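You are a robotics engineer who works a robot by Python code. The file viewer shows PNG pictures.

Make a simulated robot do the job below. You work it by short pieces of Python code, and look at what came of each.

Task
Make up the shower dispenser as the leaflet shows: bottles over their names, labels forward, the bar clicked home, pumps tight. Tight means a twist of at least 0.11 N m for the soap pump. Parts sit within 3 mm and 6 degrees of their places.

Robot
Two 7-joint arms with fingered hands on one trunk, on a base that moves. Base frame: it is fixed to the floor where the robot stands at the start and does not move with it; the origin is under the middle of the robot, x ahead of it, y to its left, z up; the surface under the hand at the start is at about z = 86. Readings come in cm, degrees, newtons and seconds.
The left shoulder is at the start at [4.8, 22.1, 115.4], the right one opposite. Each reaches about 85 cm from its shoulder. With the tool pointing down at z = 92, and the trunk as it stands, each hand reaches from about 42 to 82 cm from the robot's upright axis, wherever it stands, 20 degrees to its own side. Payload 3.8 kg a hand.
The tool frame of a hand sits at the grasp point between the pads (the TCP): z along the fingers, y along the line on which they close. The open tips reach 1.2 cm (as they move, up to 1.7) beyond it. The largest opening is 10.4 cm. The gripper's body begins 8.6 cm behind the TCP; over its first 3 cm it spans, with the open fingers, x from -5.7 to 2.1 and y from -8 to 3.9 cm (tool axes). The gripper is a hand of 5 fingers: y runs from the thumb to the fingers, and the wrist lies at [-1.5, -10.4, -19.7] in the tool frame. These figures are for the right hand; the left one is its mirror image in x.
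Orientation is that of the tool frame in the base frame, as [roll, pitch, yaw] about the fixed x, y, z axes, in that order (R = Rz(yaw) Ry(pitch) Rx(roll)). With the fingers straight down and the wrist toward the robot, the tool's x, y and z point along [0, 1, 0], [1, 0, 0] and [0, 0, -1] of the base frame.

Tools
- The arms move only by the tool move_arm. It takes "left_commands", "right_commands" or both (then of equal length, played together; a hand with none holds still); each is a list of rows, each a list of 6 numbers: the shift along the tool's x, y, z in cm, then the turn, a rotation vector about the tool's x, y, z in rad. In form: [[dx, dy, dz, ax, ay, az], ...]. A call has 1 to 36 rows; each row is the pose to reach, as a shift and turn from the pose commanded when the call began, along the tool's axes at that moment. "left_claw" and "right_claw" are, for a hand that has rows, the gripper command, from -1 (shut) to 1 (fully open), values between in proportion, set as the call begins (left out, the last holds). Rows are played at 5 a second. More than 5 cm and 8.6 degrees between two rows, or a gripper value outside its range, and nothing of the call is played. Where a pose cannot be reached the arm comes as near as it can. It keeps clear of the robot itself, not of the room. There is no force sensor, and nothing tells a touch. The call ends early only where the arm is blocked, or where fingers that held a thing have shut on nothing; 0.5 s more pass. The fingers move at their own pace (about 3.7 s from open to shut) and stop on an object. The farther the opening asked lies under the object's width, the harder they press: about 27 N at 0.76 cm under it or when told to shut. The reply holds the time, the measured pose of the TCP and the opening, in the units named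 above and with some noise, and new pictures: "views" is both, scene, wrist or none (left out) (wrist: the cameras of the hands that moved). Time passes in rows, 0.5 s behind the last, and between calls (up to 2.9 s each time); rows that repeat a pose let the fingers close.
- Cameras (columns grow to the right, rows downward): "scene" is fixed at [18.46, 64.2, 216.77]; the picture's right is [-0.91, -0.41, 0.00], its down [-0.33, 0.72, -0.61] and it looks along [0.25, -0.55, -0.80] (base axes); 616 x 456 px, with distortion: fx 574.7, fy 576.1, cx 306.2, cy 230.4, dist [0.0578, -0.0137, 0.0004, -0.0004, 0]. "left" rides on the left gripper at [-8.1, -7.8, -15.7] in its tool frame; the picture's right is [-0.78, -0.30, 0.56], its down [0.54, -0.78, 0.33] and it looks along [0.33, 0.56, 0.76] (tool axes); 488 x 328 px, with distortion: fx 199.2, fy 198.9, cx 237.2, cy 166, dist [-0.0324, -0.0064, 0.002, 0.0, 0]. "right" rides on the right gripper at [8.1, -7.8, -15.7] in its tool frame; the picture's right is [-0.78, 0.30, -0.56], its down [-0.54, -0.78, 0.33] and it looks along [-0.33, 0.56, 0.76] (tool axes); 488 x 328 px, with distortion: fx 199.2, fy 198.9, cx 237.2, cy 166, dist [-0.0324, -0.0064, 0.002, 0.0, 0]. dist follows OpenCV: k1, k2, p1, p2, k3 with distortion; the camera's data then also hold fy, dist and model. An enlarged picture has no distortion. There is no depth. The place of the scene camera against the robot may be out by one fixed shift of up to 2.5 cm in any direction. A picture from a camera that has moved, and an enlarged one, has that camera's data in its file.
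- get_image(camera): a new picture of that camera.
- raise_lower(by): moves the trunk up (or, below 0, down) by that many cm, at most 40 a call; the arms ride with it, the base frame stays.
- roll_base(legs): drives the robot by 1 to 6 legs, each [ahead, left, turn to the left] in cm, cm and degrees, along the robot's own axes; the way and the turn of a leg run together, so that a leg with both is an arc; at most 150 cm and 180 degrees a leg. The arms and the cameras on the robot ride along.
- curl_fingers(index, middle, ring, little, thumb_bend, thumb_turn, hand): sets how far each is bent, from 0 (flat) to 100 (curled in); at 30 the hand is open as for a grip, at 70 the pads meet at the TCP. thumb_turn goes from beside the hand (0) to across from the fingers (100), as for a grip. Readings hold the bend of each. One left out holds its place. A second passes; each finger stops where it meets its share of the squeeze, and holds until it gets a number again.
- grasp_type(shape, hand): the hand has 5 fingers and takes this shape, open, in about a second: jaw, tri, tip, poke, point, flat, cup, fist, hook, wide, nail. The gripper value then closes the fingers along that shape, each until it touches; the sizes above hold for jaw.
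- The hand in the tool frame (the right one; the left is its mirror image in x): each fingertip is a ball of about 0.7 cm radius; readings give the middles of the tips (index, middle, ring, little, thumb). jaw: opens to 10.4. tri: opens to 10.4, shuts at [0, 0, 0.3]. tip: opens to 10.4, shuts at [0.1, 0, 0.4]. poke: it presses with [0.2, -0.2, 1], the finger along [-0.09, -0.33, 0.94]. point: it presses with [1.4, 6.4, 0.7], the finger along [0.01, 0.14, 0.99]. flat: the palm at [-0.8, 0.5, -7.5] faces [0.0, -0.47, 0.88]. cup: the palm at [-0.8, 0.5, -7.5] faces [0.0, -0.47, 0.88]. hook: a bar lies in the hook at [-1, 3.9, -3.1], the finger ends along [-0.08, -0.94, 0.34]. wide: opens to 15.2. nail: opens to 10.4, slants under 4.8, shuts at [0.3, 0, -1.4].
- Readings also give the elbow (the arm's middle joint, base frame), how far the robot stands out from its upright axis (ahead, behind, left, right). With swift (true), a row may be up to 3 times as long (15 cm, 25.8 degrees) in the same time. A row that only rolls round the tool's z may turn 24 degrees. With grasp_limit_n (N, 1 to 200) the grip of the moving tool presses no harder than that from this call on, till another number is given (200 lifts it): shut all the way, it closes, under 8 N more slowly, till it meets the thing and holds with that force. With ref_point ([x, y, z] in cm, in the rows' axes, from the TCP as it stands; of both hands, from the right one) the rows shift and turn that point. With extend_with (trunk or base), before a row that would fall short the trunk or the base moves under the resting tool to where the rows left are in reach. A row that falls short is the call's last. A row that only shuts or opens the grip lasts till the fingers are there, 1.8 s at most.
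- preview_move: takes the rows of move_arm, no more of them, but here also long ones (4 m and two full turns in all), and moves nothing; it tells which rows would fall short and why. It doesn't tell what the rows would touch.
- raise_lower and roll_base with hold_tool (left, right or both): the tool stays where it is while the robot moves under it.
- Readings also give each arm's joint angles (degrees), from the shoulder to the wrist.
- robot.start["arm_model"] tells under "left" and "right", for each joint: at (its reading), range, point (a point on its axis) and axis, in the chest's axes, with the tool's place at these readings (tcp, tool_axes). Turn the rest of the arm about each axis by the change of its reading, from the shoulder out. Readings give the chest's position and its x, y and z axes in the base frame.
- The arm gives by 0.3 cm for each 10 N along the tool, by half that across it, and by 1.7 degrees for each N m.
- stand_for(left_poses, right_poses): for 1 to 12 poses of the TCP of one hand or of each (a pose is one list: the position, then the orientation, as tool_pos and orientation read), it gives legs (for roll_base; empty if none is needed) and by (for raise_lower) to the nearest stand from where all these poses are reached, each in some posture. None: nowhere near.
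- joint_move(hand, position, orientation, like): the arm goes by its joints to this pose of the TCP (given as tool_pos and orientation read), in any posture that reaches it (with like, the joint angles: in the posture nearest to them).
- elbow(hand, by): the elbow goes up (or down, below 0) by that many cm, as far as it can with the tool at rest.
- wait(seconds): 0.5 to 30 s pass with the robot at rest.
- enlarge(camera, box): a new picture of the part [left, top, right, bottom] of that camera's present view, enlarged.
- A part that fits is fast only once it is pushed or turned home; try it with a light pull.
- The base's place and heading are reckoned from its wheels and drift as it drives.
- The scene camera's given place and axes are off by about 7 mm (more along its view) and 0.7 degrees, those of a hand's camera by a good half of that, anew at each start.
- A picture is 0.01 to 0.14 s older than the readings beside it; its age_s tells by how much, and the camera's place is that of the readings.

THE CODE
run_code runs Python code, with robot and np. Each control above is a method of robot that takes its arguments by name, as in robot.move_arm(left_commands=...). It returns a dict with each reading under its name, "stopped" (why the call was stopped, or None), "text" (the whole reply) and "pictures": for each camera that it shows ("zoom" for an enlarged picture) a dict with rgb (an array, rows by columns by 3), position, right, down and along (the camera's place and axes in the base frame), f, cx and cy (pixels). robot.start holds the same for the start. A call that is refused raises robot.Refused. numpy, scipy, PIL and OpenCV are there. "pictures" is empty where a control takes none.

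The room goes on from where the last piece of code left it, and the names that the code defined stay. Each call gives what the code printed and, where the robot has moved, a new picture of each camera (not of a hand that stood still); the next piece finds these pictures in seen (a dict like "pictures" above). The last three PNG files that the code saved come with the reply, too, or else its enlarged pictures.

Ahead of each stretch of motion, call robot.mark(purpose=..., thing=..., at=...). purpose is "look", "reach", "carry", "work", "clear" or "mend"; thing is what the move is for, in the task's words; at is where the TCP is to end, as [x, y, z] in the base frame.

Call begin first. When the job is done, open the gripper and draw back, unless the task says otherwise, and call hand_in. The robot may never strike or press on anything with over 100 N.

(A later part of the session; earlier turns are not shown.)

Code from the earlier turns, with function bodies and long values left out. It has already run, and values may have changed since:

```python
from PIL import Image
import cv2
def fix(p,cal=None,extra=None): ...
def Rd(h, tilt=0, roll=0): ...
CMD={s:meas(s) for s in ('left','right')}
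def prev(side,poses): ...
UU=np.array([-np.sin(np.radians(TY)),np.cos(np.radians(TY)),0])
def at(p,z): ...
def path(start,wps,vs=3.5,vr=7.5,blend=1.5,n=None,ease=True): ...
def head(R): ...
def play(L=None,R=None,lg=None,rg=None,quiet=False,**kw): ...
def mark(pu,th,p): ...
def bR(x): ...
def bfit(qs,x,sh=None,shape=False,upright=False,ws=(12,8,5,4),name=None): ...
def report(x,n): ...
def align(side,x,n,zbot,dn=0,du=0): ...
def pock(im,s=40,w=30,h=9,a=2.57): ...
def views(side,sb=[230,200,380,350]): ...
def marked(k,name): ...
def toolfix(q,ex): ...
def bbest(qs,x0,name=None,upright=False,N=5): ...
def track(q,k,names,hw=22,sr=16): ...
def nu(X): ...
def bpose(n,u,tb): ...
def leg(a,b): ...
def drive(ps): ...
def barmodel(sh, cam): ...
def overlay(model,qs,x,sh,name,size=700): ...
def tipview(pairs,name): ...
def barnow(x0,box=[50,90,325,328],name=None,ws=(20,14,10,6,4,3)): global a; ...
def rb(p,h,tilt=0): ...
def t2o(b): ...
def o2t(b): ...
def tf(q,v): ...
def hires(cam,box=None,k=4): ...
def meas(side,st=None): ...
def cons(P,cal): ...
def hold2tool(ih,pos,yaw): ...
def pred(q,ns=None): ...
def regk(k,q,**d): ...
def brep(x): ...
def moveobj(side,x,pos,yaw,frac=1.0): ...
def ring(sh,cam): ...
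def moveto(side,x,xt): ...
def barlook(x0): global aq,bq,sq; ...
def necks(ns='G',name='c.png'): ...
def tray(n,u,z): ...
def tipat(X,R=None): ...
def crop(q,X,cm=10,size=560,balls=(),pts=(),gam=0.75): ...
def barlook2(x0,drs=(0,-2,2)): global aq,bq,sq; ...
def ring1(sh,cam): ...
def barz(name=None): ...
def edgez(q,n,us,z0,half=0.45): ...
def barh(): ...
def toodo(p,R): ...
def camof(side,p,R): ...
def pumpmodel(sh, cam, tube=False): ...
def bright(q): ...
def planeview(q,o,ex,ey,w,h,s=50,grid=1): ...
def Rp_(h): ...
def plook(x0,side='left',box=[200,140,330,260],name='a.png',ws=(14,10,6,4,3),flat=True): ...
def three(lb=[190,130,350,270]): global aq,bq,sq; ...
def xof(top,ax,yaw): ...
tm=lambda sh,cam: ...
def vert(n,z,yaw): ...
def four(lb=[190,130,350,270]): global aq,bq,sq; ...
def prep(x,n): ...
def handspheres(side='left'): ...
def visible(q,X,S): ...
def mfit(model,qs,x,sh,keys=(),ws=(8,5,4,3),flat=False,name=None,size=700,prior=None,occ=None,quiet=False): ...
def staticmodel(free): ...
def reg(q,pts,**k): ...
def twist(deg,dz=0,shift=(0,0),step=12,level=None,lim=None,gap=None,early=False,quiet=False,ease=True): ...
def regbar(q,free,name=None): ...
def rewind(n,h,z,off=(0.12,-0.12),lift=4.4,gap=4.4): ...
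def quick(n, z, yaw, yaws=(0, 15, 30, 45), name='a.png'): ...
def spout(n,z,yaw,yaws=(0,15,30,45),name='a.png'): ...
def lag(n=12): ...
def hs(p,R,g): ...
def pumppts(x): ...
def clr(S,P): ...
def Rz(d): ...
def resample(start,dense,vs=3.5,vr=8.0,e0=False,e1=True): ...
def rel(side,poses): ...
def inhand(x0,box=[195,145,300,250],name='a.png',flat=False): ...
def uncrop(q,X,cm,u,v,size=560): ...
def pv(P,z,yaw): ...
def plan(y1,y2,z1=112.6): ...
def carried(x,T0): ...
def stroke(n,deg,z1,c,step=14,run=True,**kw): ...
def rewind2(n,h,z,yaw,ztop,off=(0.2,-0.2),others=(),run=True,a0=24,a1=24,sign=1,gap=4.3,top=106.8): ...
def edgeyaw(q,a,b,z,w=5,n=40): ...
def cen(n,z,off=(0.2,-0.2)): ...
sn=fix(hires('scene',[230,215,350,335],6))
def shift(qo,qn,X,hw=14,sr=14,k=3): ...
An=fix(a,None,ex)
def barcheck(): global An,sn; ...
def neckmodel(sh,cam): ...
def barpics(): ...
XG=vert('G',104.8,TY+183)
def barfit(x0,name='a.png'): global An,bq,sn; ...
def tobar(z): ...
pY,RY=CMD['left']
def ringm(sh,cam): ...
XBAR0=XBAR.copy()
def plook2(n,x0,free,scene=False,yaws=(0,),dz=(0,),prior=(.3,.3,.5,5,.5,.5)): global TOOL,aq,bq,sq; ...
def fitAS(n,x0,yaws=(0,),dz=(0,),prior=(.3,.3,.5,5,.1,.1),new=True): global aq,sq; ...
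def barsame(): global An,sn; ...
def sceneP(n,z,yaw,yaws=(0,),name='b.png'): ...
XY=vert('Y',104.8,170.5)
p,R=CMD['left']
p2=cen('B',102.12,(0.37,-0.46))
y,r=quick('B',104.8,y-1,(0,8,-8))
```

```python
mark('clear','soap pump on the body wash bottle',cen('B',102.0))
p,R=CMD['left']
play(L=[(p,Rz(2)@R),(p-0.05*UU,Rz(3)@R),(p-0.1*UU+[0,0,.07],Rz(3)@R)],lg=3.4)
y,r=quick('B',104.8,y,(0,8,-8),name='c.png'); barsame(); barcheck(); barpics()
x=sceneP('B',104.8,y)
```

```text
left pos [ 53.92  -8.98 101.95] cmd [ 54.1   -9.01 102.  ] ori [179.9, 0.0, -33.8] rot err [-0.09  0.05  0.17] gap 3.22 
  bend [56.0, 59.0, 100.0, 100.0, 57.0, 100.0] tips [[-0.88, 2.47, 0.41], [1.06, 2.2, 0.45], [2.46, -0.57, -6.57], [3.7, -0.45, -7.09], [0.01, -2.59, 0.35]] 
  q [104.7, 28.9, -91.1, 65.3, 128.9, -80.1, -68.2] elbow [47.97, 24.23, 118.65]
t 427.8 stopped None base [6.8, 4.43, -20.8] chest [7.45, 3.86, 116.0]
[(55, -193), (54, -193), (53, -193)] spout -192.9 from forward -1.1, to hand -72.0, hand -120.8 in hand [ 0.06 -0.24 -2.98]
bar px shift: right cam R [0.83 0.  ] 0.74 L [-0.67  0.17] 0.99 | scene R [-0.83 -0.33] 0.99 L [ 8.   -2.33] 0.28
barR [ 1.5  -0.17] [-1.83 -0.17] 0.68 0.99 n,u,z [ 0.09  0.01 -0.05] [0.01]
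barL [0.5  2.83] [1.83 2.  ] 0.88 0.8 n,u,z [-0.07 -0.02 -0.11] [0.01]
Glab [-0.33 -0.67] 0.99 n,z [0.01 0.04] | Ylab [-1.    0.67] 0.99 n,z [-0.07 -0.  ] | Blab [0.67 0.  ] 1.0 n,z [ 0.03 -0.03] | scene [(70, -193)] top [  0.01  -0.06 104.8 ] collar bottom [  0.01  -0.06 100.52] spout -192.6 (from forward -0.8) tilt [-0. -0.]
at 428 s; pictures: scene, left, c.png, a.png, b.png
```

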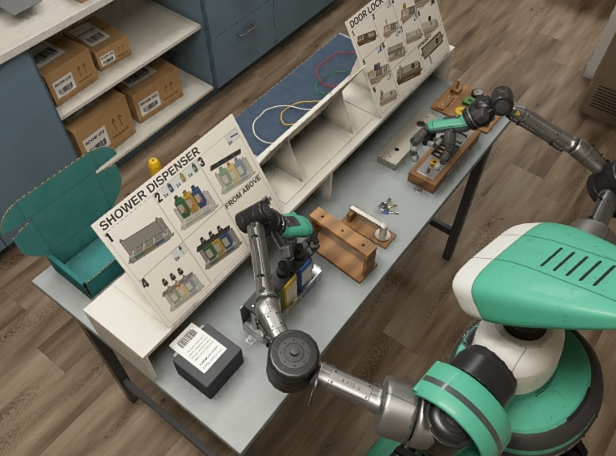

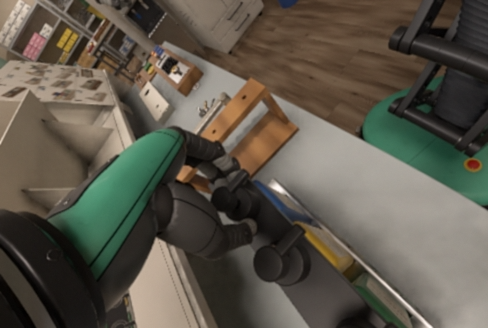

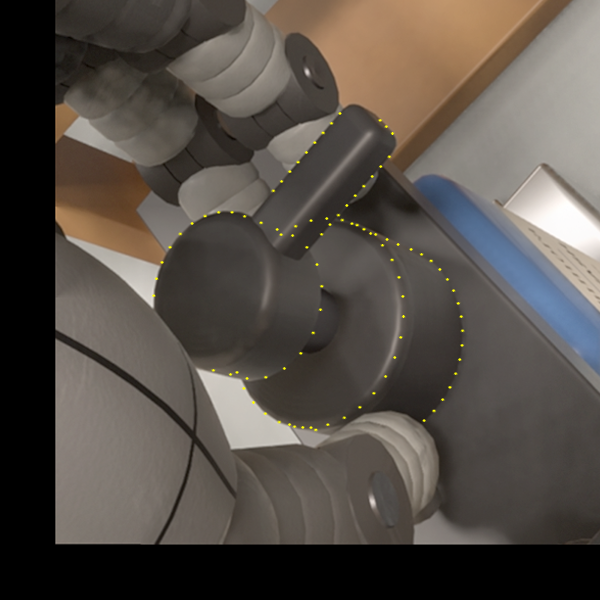

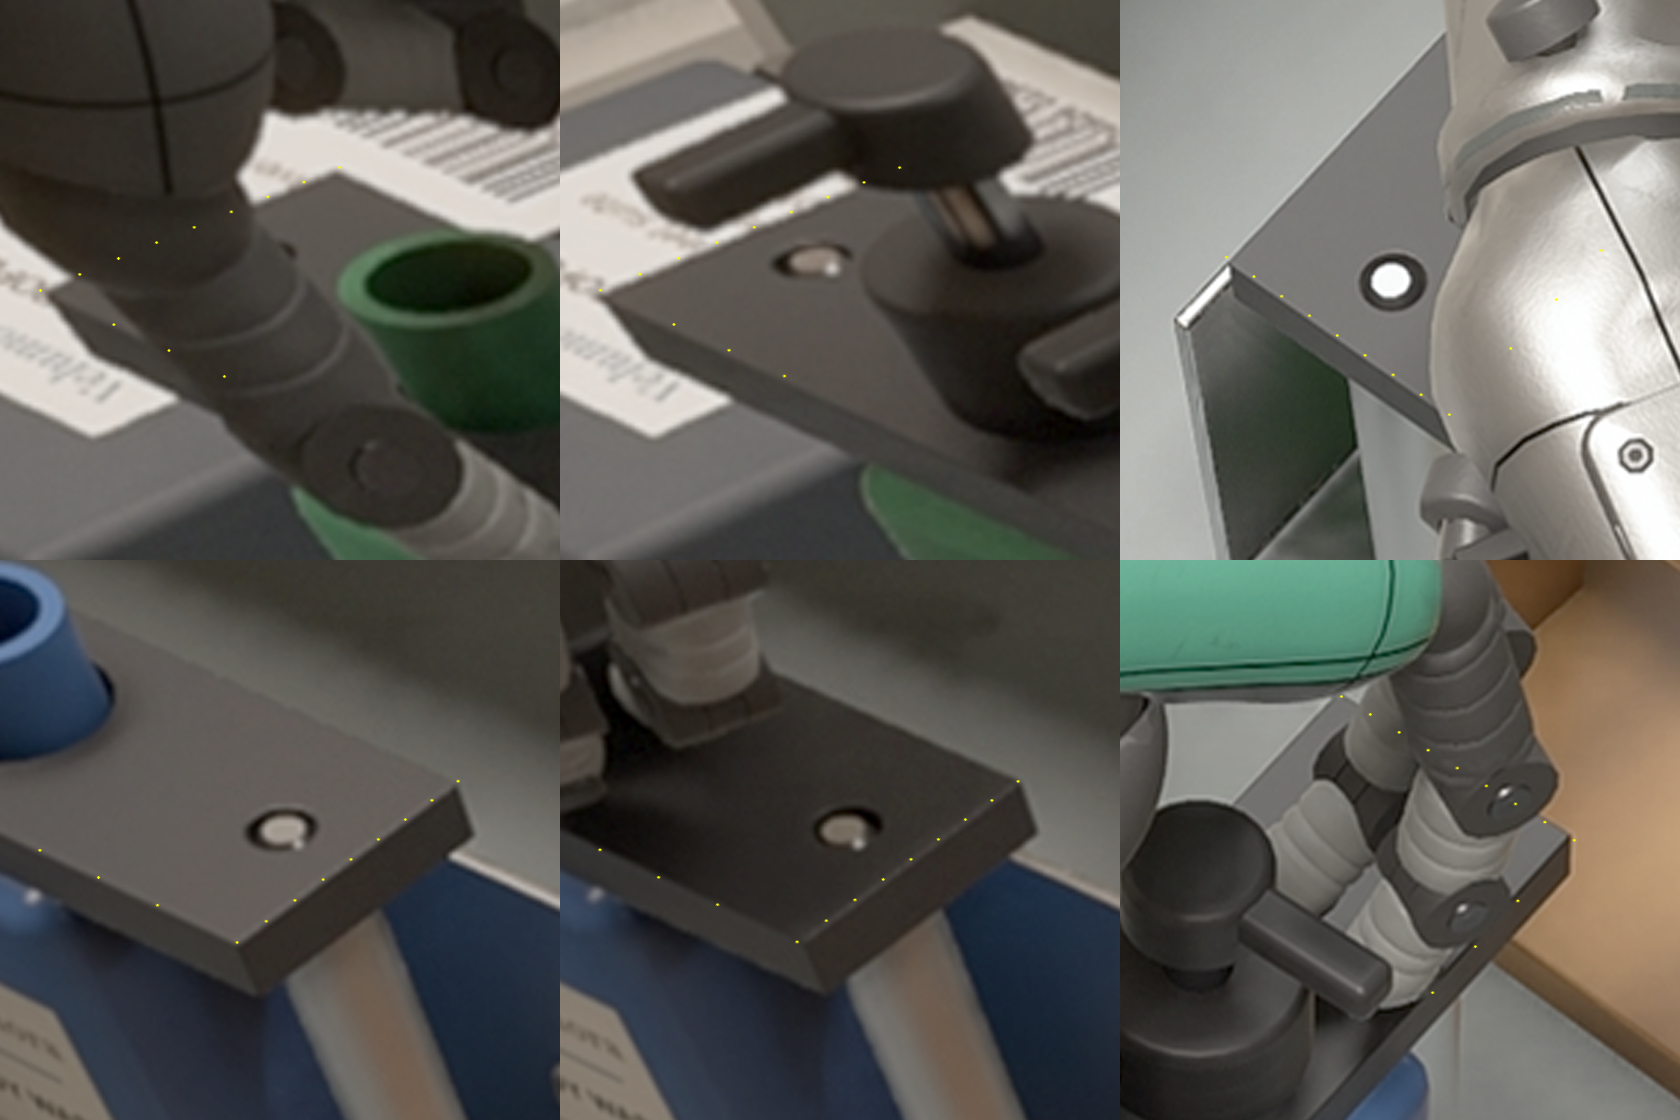

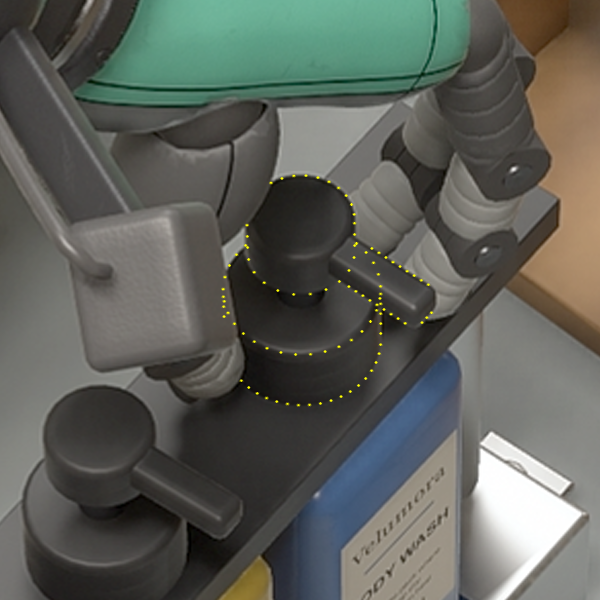

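```python
AnH,snH=An,sn
mark('work','light pull on the soap pump and the bar',cen('B',102.4))
p,R=CMD['left']; pB=p-0.17*R[:,1]; pB[2]=101.95
play(L=[(pB,R)]*4,lg=0,grasp_limit_n=2.5)
y,r=quick('B',104.8,y,(0,),name='c.png'); barsame()
def labs():
    for nm,X in dict(Glab=tray(-2,6.4,94),Ylab=tray(-2,0,94),Blab=tray(-2,-6.4,94)).items():
        d,J,v=shift(AnH,An,X,hw=16,k=6); d2,J2,v2=shift(snH,sn,X,hw=16,sr=10,k=6); print(nm,d,d2,v,v2,np.linalg.lstsq(np.vstack([J,J2]),np.concatenate([d,d2]),rcond=None)[0])
labs()
```

```text
left pos [ 54.03  -8.77 101.83] cmd [ 54.19  -8.86 101.95] ori [179.9, 0.0, -33.8] rot err [-0.09  0.05  0.17] gap 2.65 
  bend [61.0, 60.0, 97.0, 98.0, 59.0, 100.0] tips [[-0.82, 1.91, 0.41], [0.94, 1.91, 0.29], [2.47, -0.73, -5.77], [3.63, -0.81, -6.33], [-0.03, -2.25, 0.37]] 
  q [104.6, 29.1, -91.1, 65.2, 128.9, -80.2, -68.4] elbow [48.45, 24.38, 118.65]
t 428.8 stopped None base [6.81, 4.43, -20.8] chest [7.45, 3.84, 116.0]
[(46, -193)] spout -192.9 from forward -1.2, to hand -72.1, hand -120.9 in hand [ 0.06 -0.12 -2.99]
bar px shift: right cam R [-0.67 -0.5 ] 0.97 L [-0.17 -0.17] 1.0 | scene R [-0.17  0.  ] 1.0 L [-4.  -2.5] 0.99
Glab [0. 0.] [-2.  2.] 1.0 1.0 [ 0.03  0.09 -0.07]
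Ylab [-0.17 -0.17] [0. 0.] 1.0 1.0 [-0.    0.    0.01]
Blab [-0.5  -0.67] [-0.67  0.17] 1.0 0.98 [0.01 0.03 0.02]
at 429 s; pictures: scene, left, c.png
```

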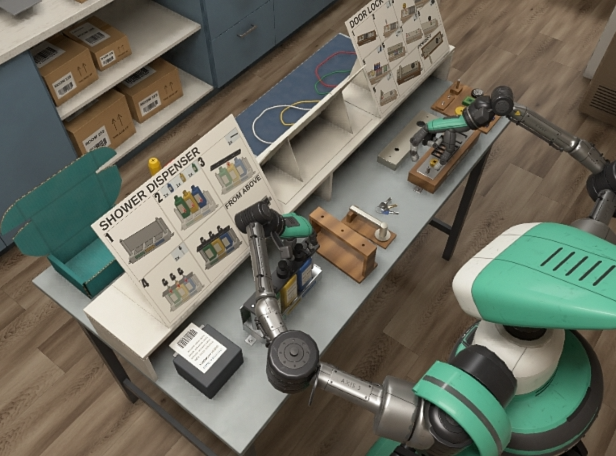

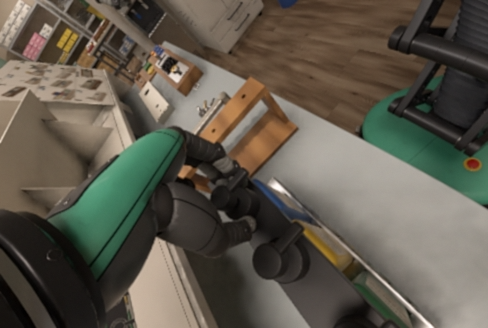

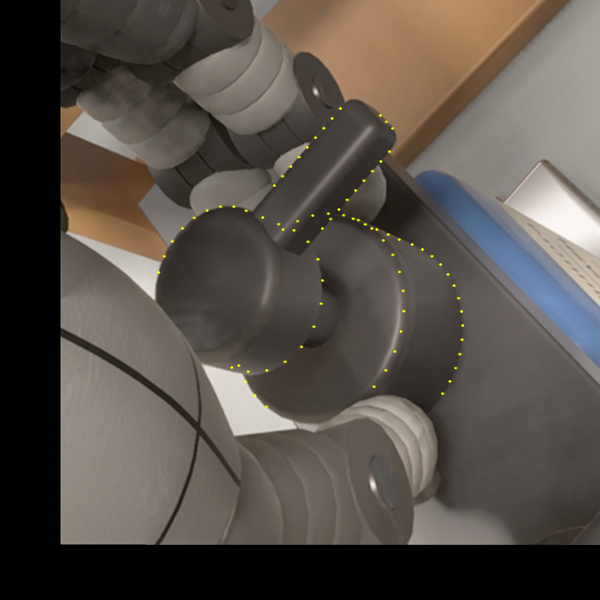

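```python
Lb=bright(fix(hires('left',[195,145,290,240],6)))
play(L=[(pB+[0,0,z],R) for z in(.12,.26,.4)])
barsame(); labs(); barcheck(); barpics()
La=bright(fix(hires('left',[195,145,290,240],6)))
g=[cv2.cvtColor(q['rgb'],cv2.COLOR_RGB2GRAY) for q in(Lb,La)]; Image.fromarray((255*(np.dstack([g[0],g[1],g[1]])/255.)**.7).astype(np.uint8)).save('b.png')
```

```text
left pos [ 54.1   -8.78 102.14] cmd [ 54.19  -8.86 102.35] ori [179.9, 0.0, -33.8] rot err [-0.09  0.05  0.17] gap 2.63 
  bend [61.0, 60.0, 98.0, 99.0, 59.0, 100.0] tips [[-0.82, 1.91, 0.41], [0.94, 1.91, 0.29], [2.47, -0.67, -5.98], [3.57, -0.77, -6.5], [-0.03, -2.34, 0.31]] 
  q [104.9, 29.1, -90.8, 65.1, 128.9, -80.6, -68.2] elbow [48.06, 24.68, 118.71]
t 429.8 stopped None base [6.81, 4.43, -20.8] chest [7.48, 3.84, 116.0]
bar px shift: right cam R [-3.83 -5.17] 0.96 L [-2.   -1.83] 0.98 | scene R [-0.17 -3.17] 1.0 L [-3.17 -2.17] 0.99
Glab [-1.67 -1.5 ] [-2.33 -0.83] 1.0 1.0 [0.04 0.07 0.09]
Ylab [-2.   -2.17] [-0.17 -1.5 ] 1.0 0.98 [-0.02  0.02  0.16]
Blab [-2.17 -4.5 ] [-1.67 -2.83] 1.0 0.97 [0.04 0.07 0.27]
barR [-1.83 -5.67] [-2.   -3.33] 0.8 0.99 n,u,z [0.07 0.07 0.27] [0.08]
barL [-1.67  0.83] [0.33 0.83] 0.89 0.84 n,u,z [-0.05  0.02 -0.  ] [0.56]
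Glab [-2.   -2.33] 0.99 n,z [-0.02  0.18] | Ylab [-3.33 -1.67] 0.99 n,z [-0.11  0.2 ] | Blab [-1.67 -5.  ] 0.99 n,z [0.05 0.34] |
at 430 s; pictures: scene, left, a.png, b.png
```

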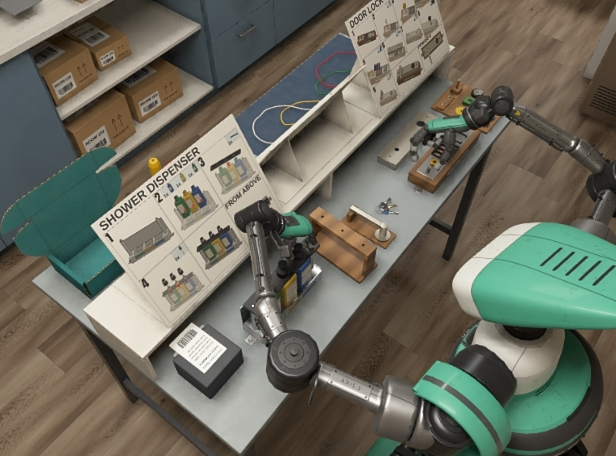

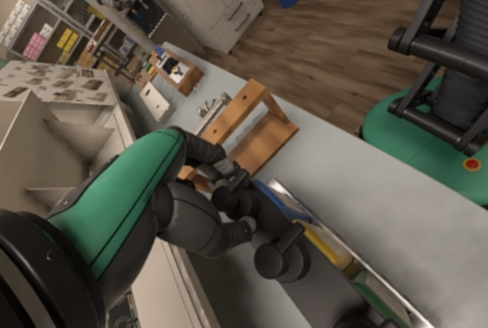

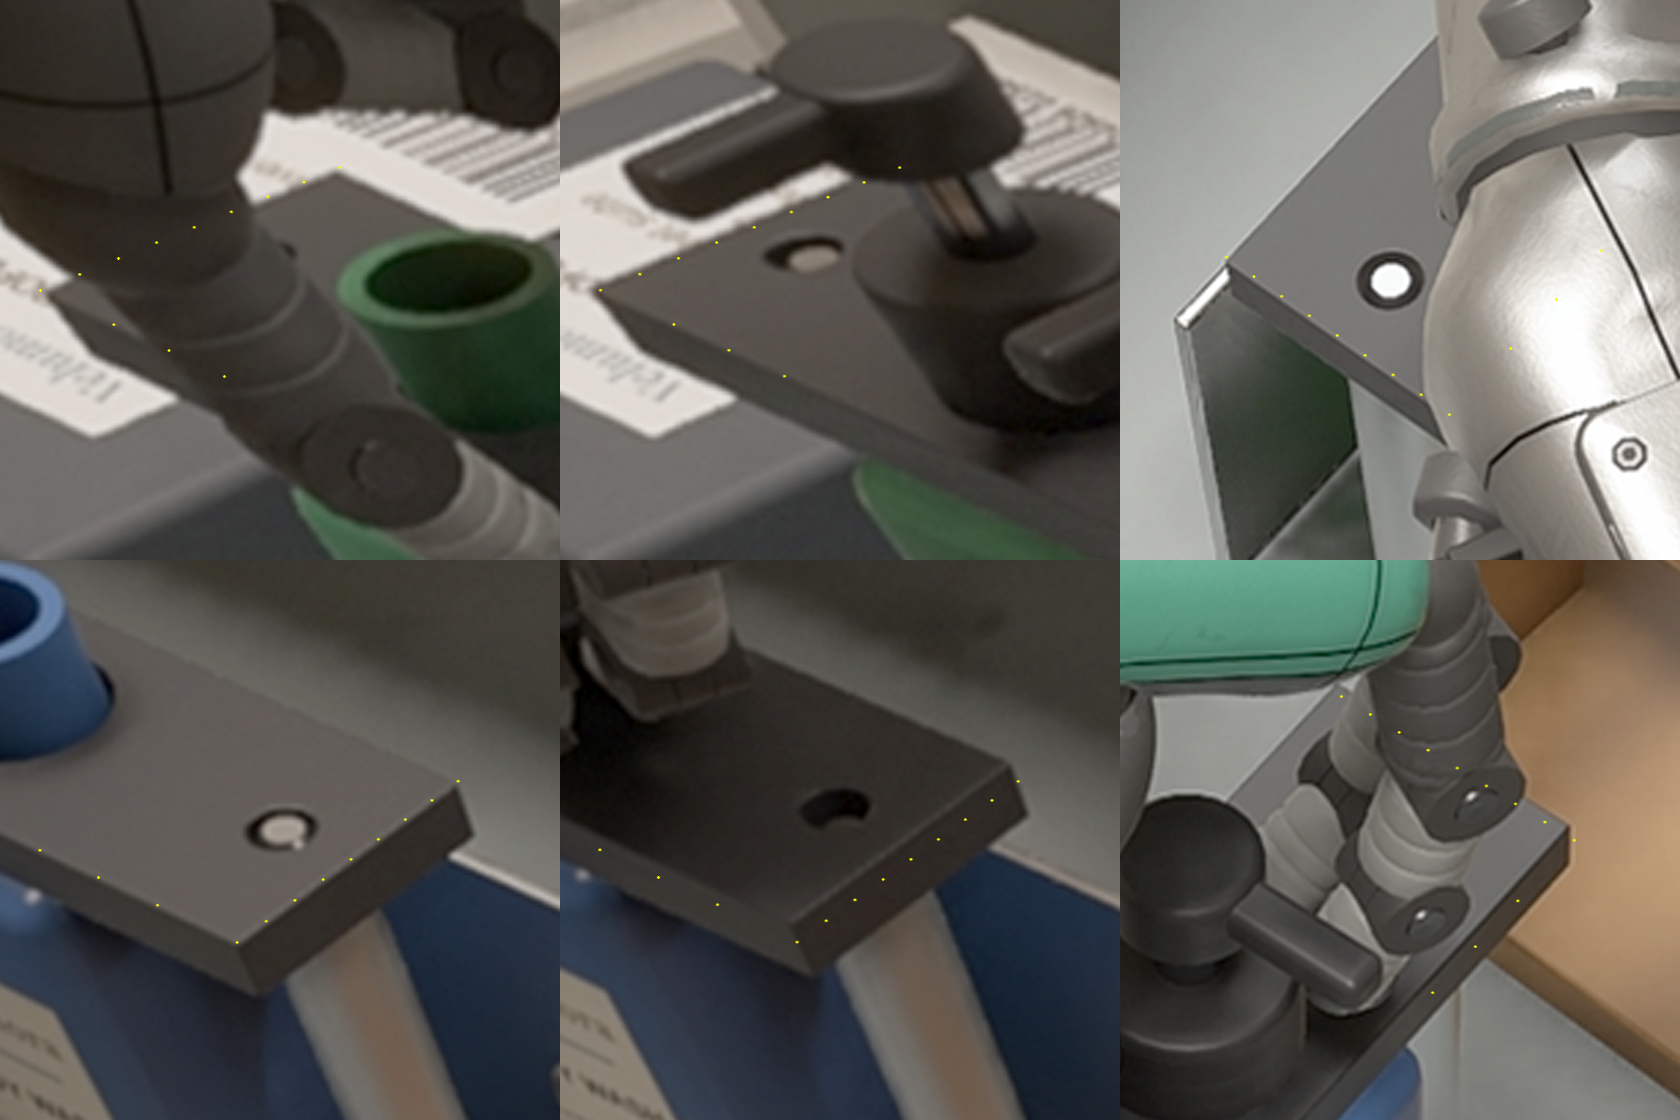

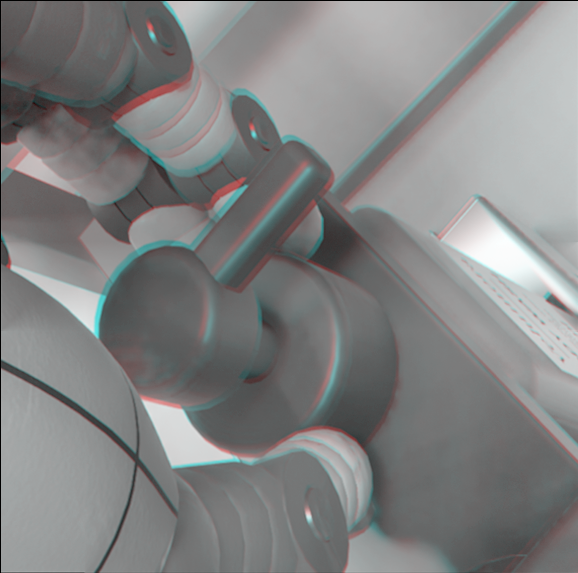

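```python
mark('mend','bar (lifted clear to click it again)',pB+[0,0,.8])
RB=R
play(L=[(pB+[0,0,z],RB) for z in(.5,.7,.85)],lg=0,grasp_limit_n=7)
XBAR=XBAR0.copy()
xb=barfit(XBAR+[0,0,.5,0,0,-1.2],name='b.png')
play(L=[(pB+[0,0,z],RB) for z in(.6,.3,.1)],quiet=True)
play(L=[(pB+[0,0,.1],RB)],lg=3.3,quiet=True)
xb=barfit(XBAR); barcheck()
```

```text
left pos [ 54.13  -8.64 102.56] cmd [ 54.19  -8.86 102.8 ] ori [179.9, 0.0, -33.8] rot err [-0.09  0.05  0.17] gap 2.39 
  bend [61.0, 60.0, 100.0, 100.0, 60.0, 100.0] tips [[-0.89, 1.92, 0.41], [0.88, 1.91, 0.4], [2.52, -0.46, -6.52], [3.69, -0.6, -7.03], [-0.04, -2.21, 0.3]] 
  q [105.1, 28.9, -90.6, 64.8, 128.9, -81.0, -68.0] elbow [48.13, 24.57, 118.9]
t 430.8 stopped None base [6.81, 4.43, -20.8] chest [7.55, 3.81, 116.0]
fit [ 55.34  -2.44 100.85 -11.46  -0.07  -1.3 ] {} med 0.23 inliers 159 of 180
pin 11.16 [-0.02  0.09  0.09]
pin -11.16 [0.11 0.09 0.6 ]
fit [ 55.34  -2.52 100.52 -11.5   -0.08   0.16] {} med 0.12 inliers 159 of 178
pin 11.16 [0.   0.02 0.05]
pin -11.16 [ 0.11  0.02 -0.01]
barR [ 0.5  -2.17] [-1.83 -1.5 ] 0.73 0.99 n,u,z [0.08 0.02 0.06] [0.]
barL [-0.33  0.5 ] [ 0.33 -0.17] 0.9 0.99 n,u,z [-0.02 -0.01 -0.  ] [0.18]
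Glab [-0.33 -1.67] 0.99 n,z [0.04 0.09] | Ylab [-1.33 -0.33] 0.99 n,z [-0.05  0.06] | Blab [ 1. -2.] 0.99 n,z [0.1  0.07] |
at 433 s; pictures: scene, left, b.png, a.png
```

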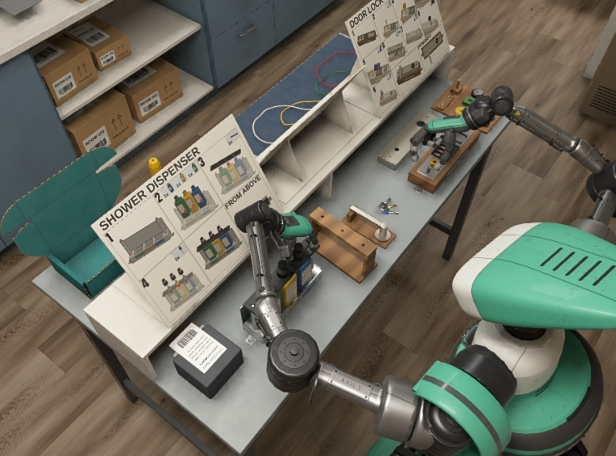

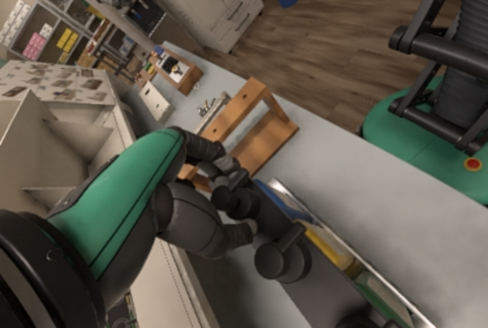

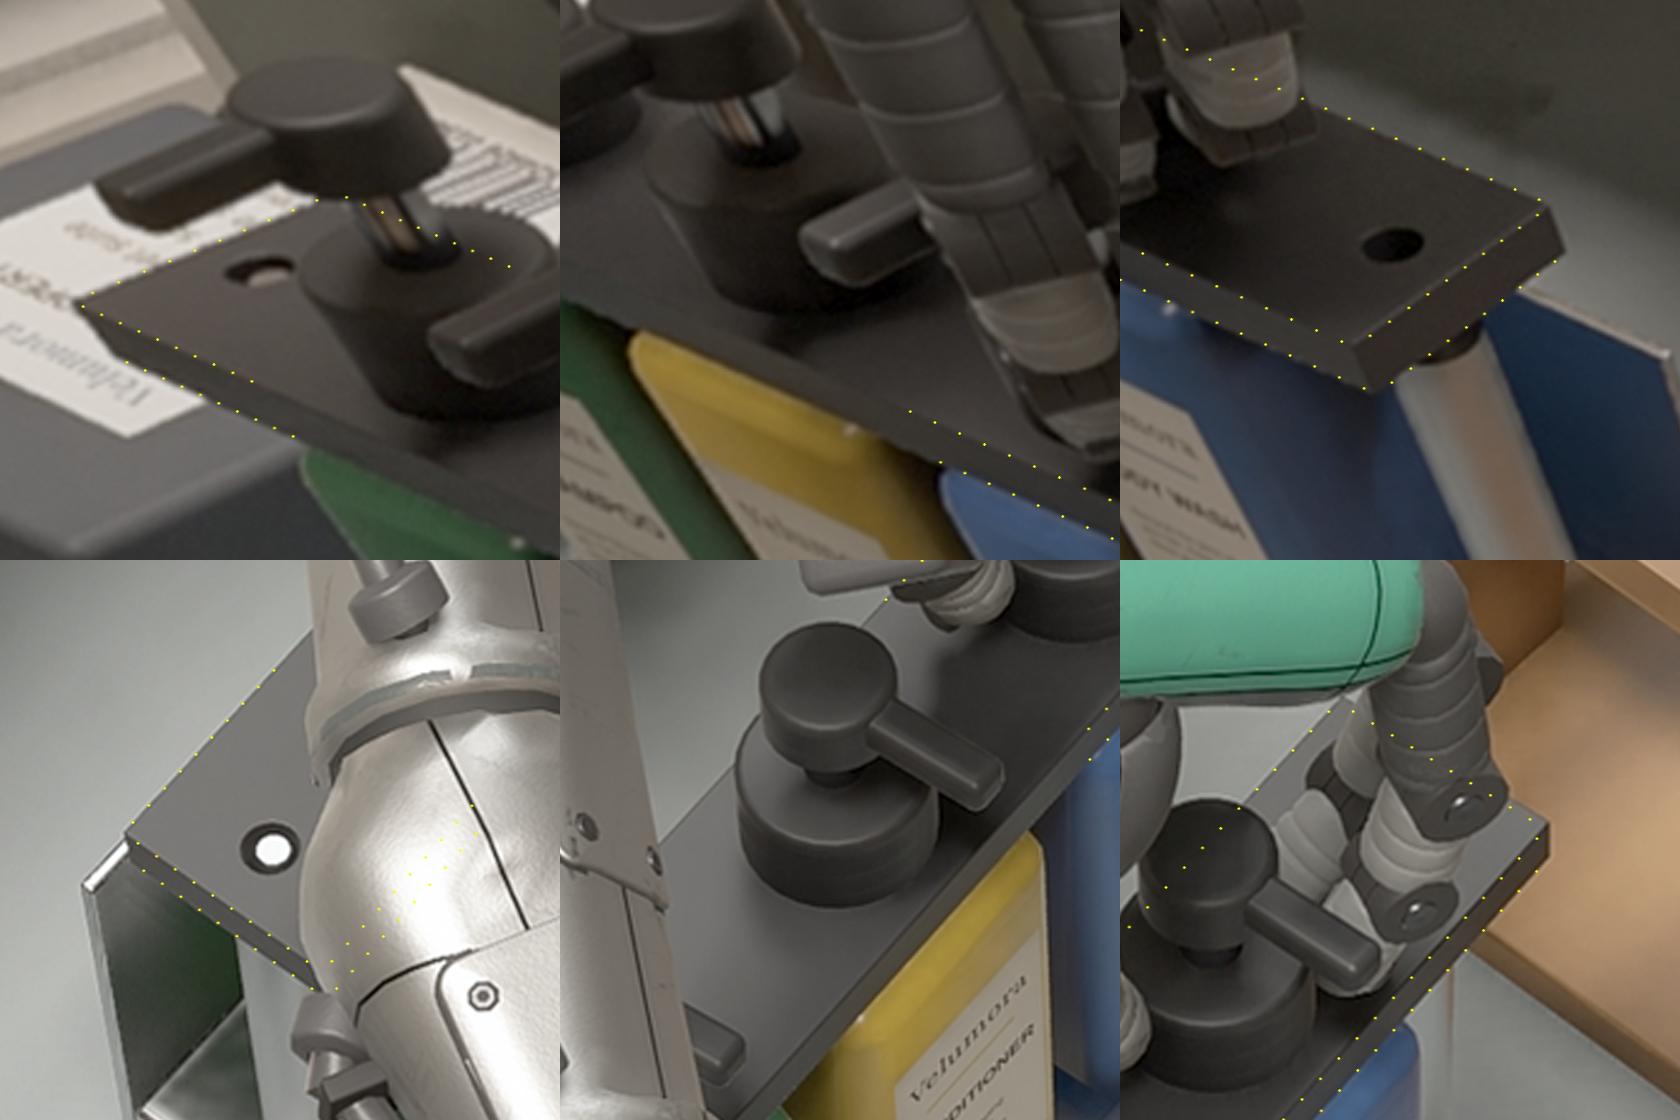

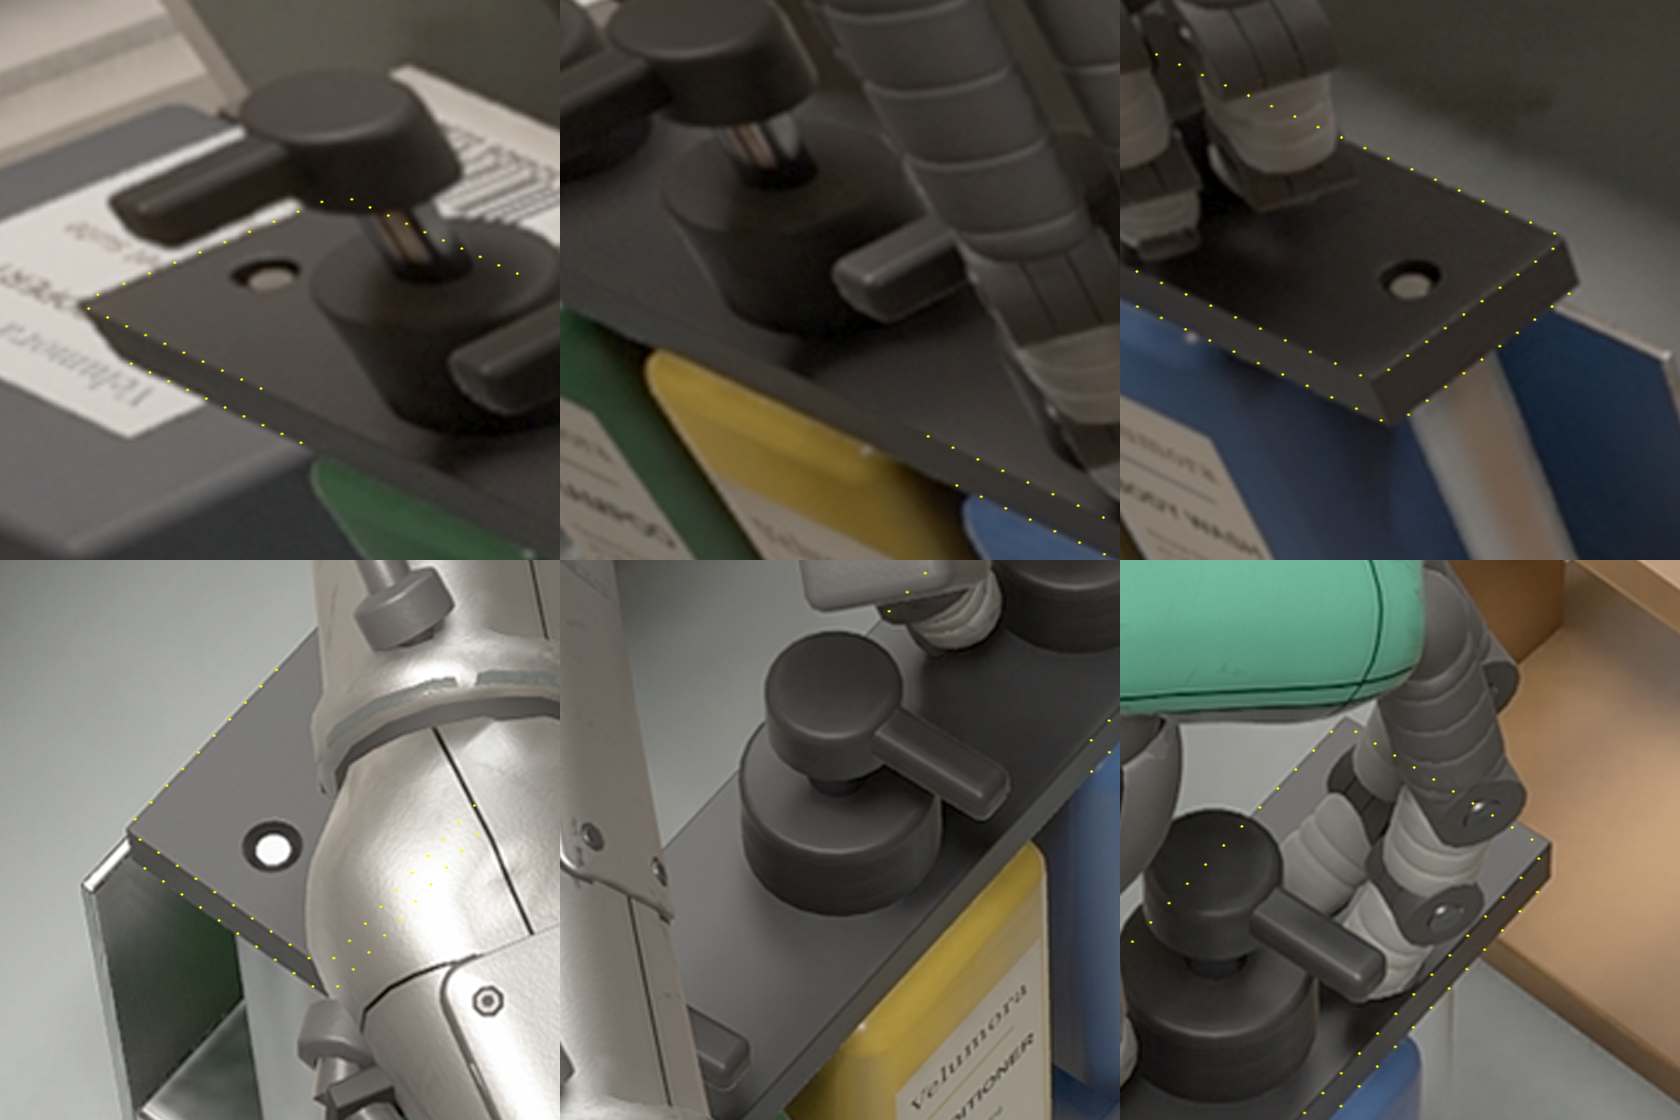

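```python
XB_=vert('B',104.85,167.4); p,R=CMD['left']; h0=head(R)
pM=at(pY,102.0); RM=Rd(-70)
ps=resample((p,R),path((p,R),[(at(p,106.9),Rd(h0+5)),(at(pM,106.9),Rd(-82)),(pM,RM)],blend=0.8,n=200,ease=False),vs=1.8,e0=True)
print([ (float(clr(hs(q[0]+[0,.2,0],q[1],3.5),pumppts(XB_))[0]),float(clr(hs(q[0]+[0,.2,0],q[1],3.5),pumppts(XY))[0]),float(clr(hs(q[0]+[0,.2,0],q[1],3.5),pumppts(XG))[0])) for q in ps], prev('left',ps).split('\n')[0])
mark('reach','bar, at its middle',pM)
play(L=ps,lg=3.6)
y,r=quick('Y',104.85,170,(0,8,-8),name='c.png'); barcheck()
```

```text
[(0.06, 0.71, 6.85), (0.55, 1.07, 7.11), (0.57, 1.81, 7.51), (1.16, 2.05, 7.62), (0.9, 1.14, 6.4), (0.9, 0.98, 5.26), (1.19, 0.94, 4.14), (2.07, 1.23, 3.07), (1.73, 0.6, 2.36), (1.1, 0.54, 1.98), (0.83, 0.05, 1.88), (0.7, 0.06, 1.8)] every row is in reach
left pos [ 55.16  -2.79 102.09] cmd [ 55.16  -2.84 102.  ] ori [180.0, 0.2, 17.1] rot err [-0.07  0.19  0.07] gap 3.36 
  bend [55.0, 56.0, 95.0, 96.0, 57.0, 100.0] tips [[-0.86, 2.51, 0.5], [0.84, 2.54, 0.41], [2.52, -0.66, -5.54], [3.64, -0.8, -6.26], [0.01, -2.59, 0.3]] 
  q [115.7, 51.5, -102.6, 97.5, 107.0, -53.5, -9.2] elbow [44.79, 36.12, 121.04]
t 436.1 stopped None base [6.81, 4.43, -20.8] chest [7.52, 3.8, 115.97]
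[(50, 169), (47, 169), (38, 190)] spout 169.4 from forward 1.2, to hand -120.7, hand -69.9 in hand [ 0.29 -0.08 -2.82]
barR [ 0.5 -2.5] [-1.67 -1.5 ] 0.99 0.99 n,u,z [0.08 0.02 0.08] [0.11]
barL [-0.5  0.5] [ 0.33 -0.17] 0.9 0.99 n,u,z [-0.02 -0.01  0.  ] [0.24]
Glab [-0.33 -1.67] 0.99 n,z [0.04 0.09] | Ylab [-1.33 -0.33] 0.99 n,z [-0.05  0.06] | Blab [ 1.   -1.67] 0.99 n,z [0.1  0.05] |
at 436 s; pictures: scene, left, c.png
```

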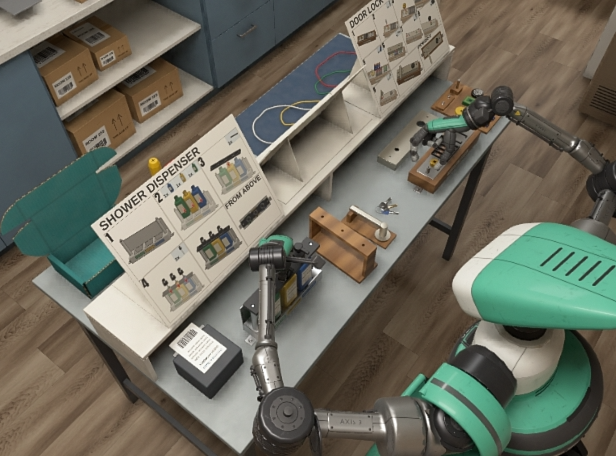

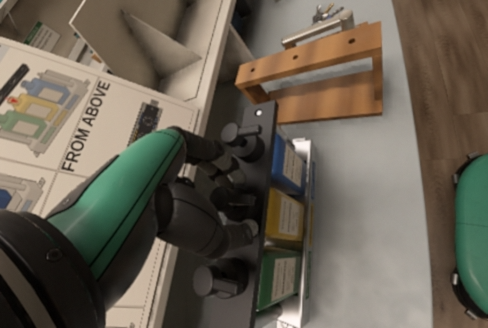

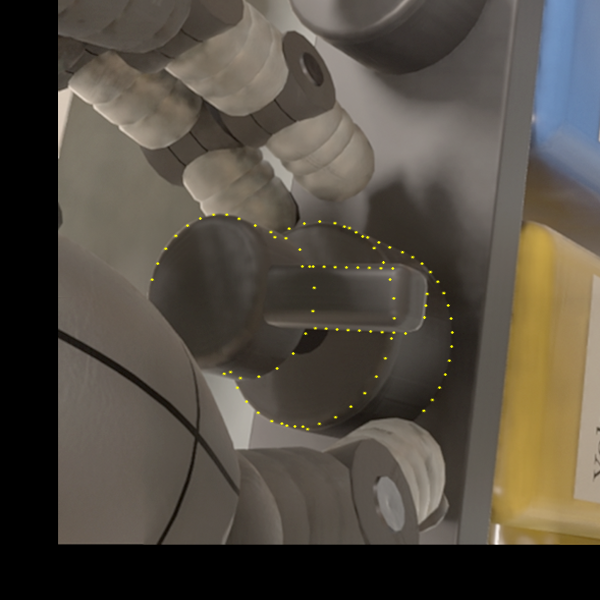

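```python
pM=pM+0.2*RM[:,0]-0.06*RM[:,1]; RM=Rd(-78)
print(clr(hs(at(pM,101.5)+[0,.15,0],RM,3.5),pumppts(XB_)),clr(hs(at(pM,101.5)+[0,.15,0],RM,3.5),pumppts(XG)))
mark('work','bar, pressed home',at(pM,101.5))
play(L=[(at(pM,z),RM) for z in(101.95,101.6,101.25,100.9,100.5)])
barcheck(); print()
play(L=[(at(pM,z),RM) for z in(101.0,101.55,101.9)])
barcheck(); xb=barfit(XBAR); AnH,snH=An,sn
y,r=quick('Y',104.78,170,(0,8,-8),name='c.png')
```

```text
(np.float64(0.51), 11) (np.float64(1.2), 45)
left pos [ 55.25  -2.68 101.41] cmd [ 55.33  -2.71 100.5 ] ori [-180.0, -0.2, 9.2] rot err [ 0.04 -0.2   0.17] gap 3.69 
  bend [56.0, 57.0, 95.0, 96.0, 55.0, 100.0] tips [[-0.77, 2.55, 0.47], [0.84, 2.54, 0.41], [2.52, -0.66, -5.54], [3.64, -0.8, -6.26], [0.12, -2.56, 0.34]] 
  q [112.1, 50.7, -99.7, 93.9, 111.8, -55.9, -21.5] elbow [45.03, 35.62, 120.04]
t 437.6 stopped None base [6.81, 4.43, -20.8] chest [7.28, 3.91, 115.96]
barR [ 1.33 -0.17] [-1.17  0.  ] 0.99 0.99 n,u,z [ 0.06  0.   -0.04] [0.04]
barL [0.83 2.67] [1.67 1.5 ] 0.88 0.77 n,u,z [-0.05 -0.03 -0.11] [0.02]
Glab [ 0.33 -0.67] 0.99 n,z [0.04 0.02] | Ylab [-0.67  0.67] 0.99 n,z [-0.05 -0.01] | Blab [3.33 0.  ] 0.99 n,z [ 0.17 -0.14] | 
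left pos [ 55.2   -2.59 101.87] cmd [ 55.33  -2.71 101.9 ] ori [180.0, 0.2, 9.2] rot err [-0.04  0.2   0.17] gap 3.71 
  bend [56.0, 56.0, 95.0, 96.0, 55.0, 100.0] tips [[-0.77, 2.55, 0.47], [0.84, 2.54, 0.41], [2.52, -0.66, -5.54], [3.64, -0.8, -6.26], [-0.12, -2.59, 0.3]] 
  q [112.2, 50.7, -99.1, 93.6, 112.2, -56.7, -21.5] elbow [45.53, 35.26, 120.07]
t 438.6 stopped None base [6.81, 4.43, -20.8] chest [7.42, 3.85, 115.97]
barR [ 1.5  -0.67] [-1.17  0.17] 0.99 0.99 n,u,z [ 0.07  0.01 -0.04] [0.43]
barL [0.83 2.17] [1.5  1.17] 0.88 0.76 n,u,z [-0.04 -0.03 -0.09] [0.]
Glab [ 0.33 -0.67] 0.99 n,z [0.04 0.02] | Ylab [-0.67  0.67] 0.99 n,z [-0.05 -0.01] | Blab [ 3.   -0.33] 0.99 n,z [ 0.16 -0.1 ] | fit [ 55.32  -2.53 100.44 -11.54  -0.     0.05] {} med 0.2 inliers 162 of 186
pin 11.16 [-0.01  0.   -0.05]
pin -11.16 [ 0.08  0.   -0.07]
[(50, 170), (47, 170), (43, 182)] spout 169.7 from forward 1.5, to hand -112.4, hand -77.9 in hand [ 0.03 -0.04 -3.02]
at 439 s; pictures: scene, left, a.png, c.png
```

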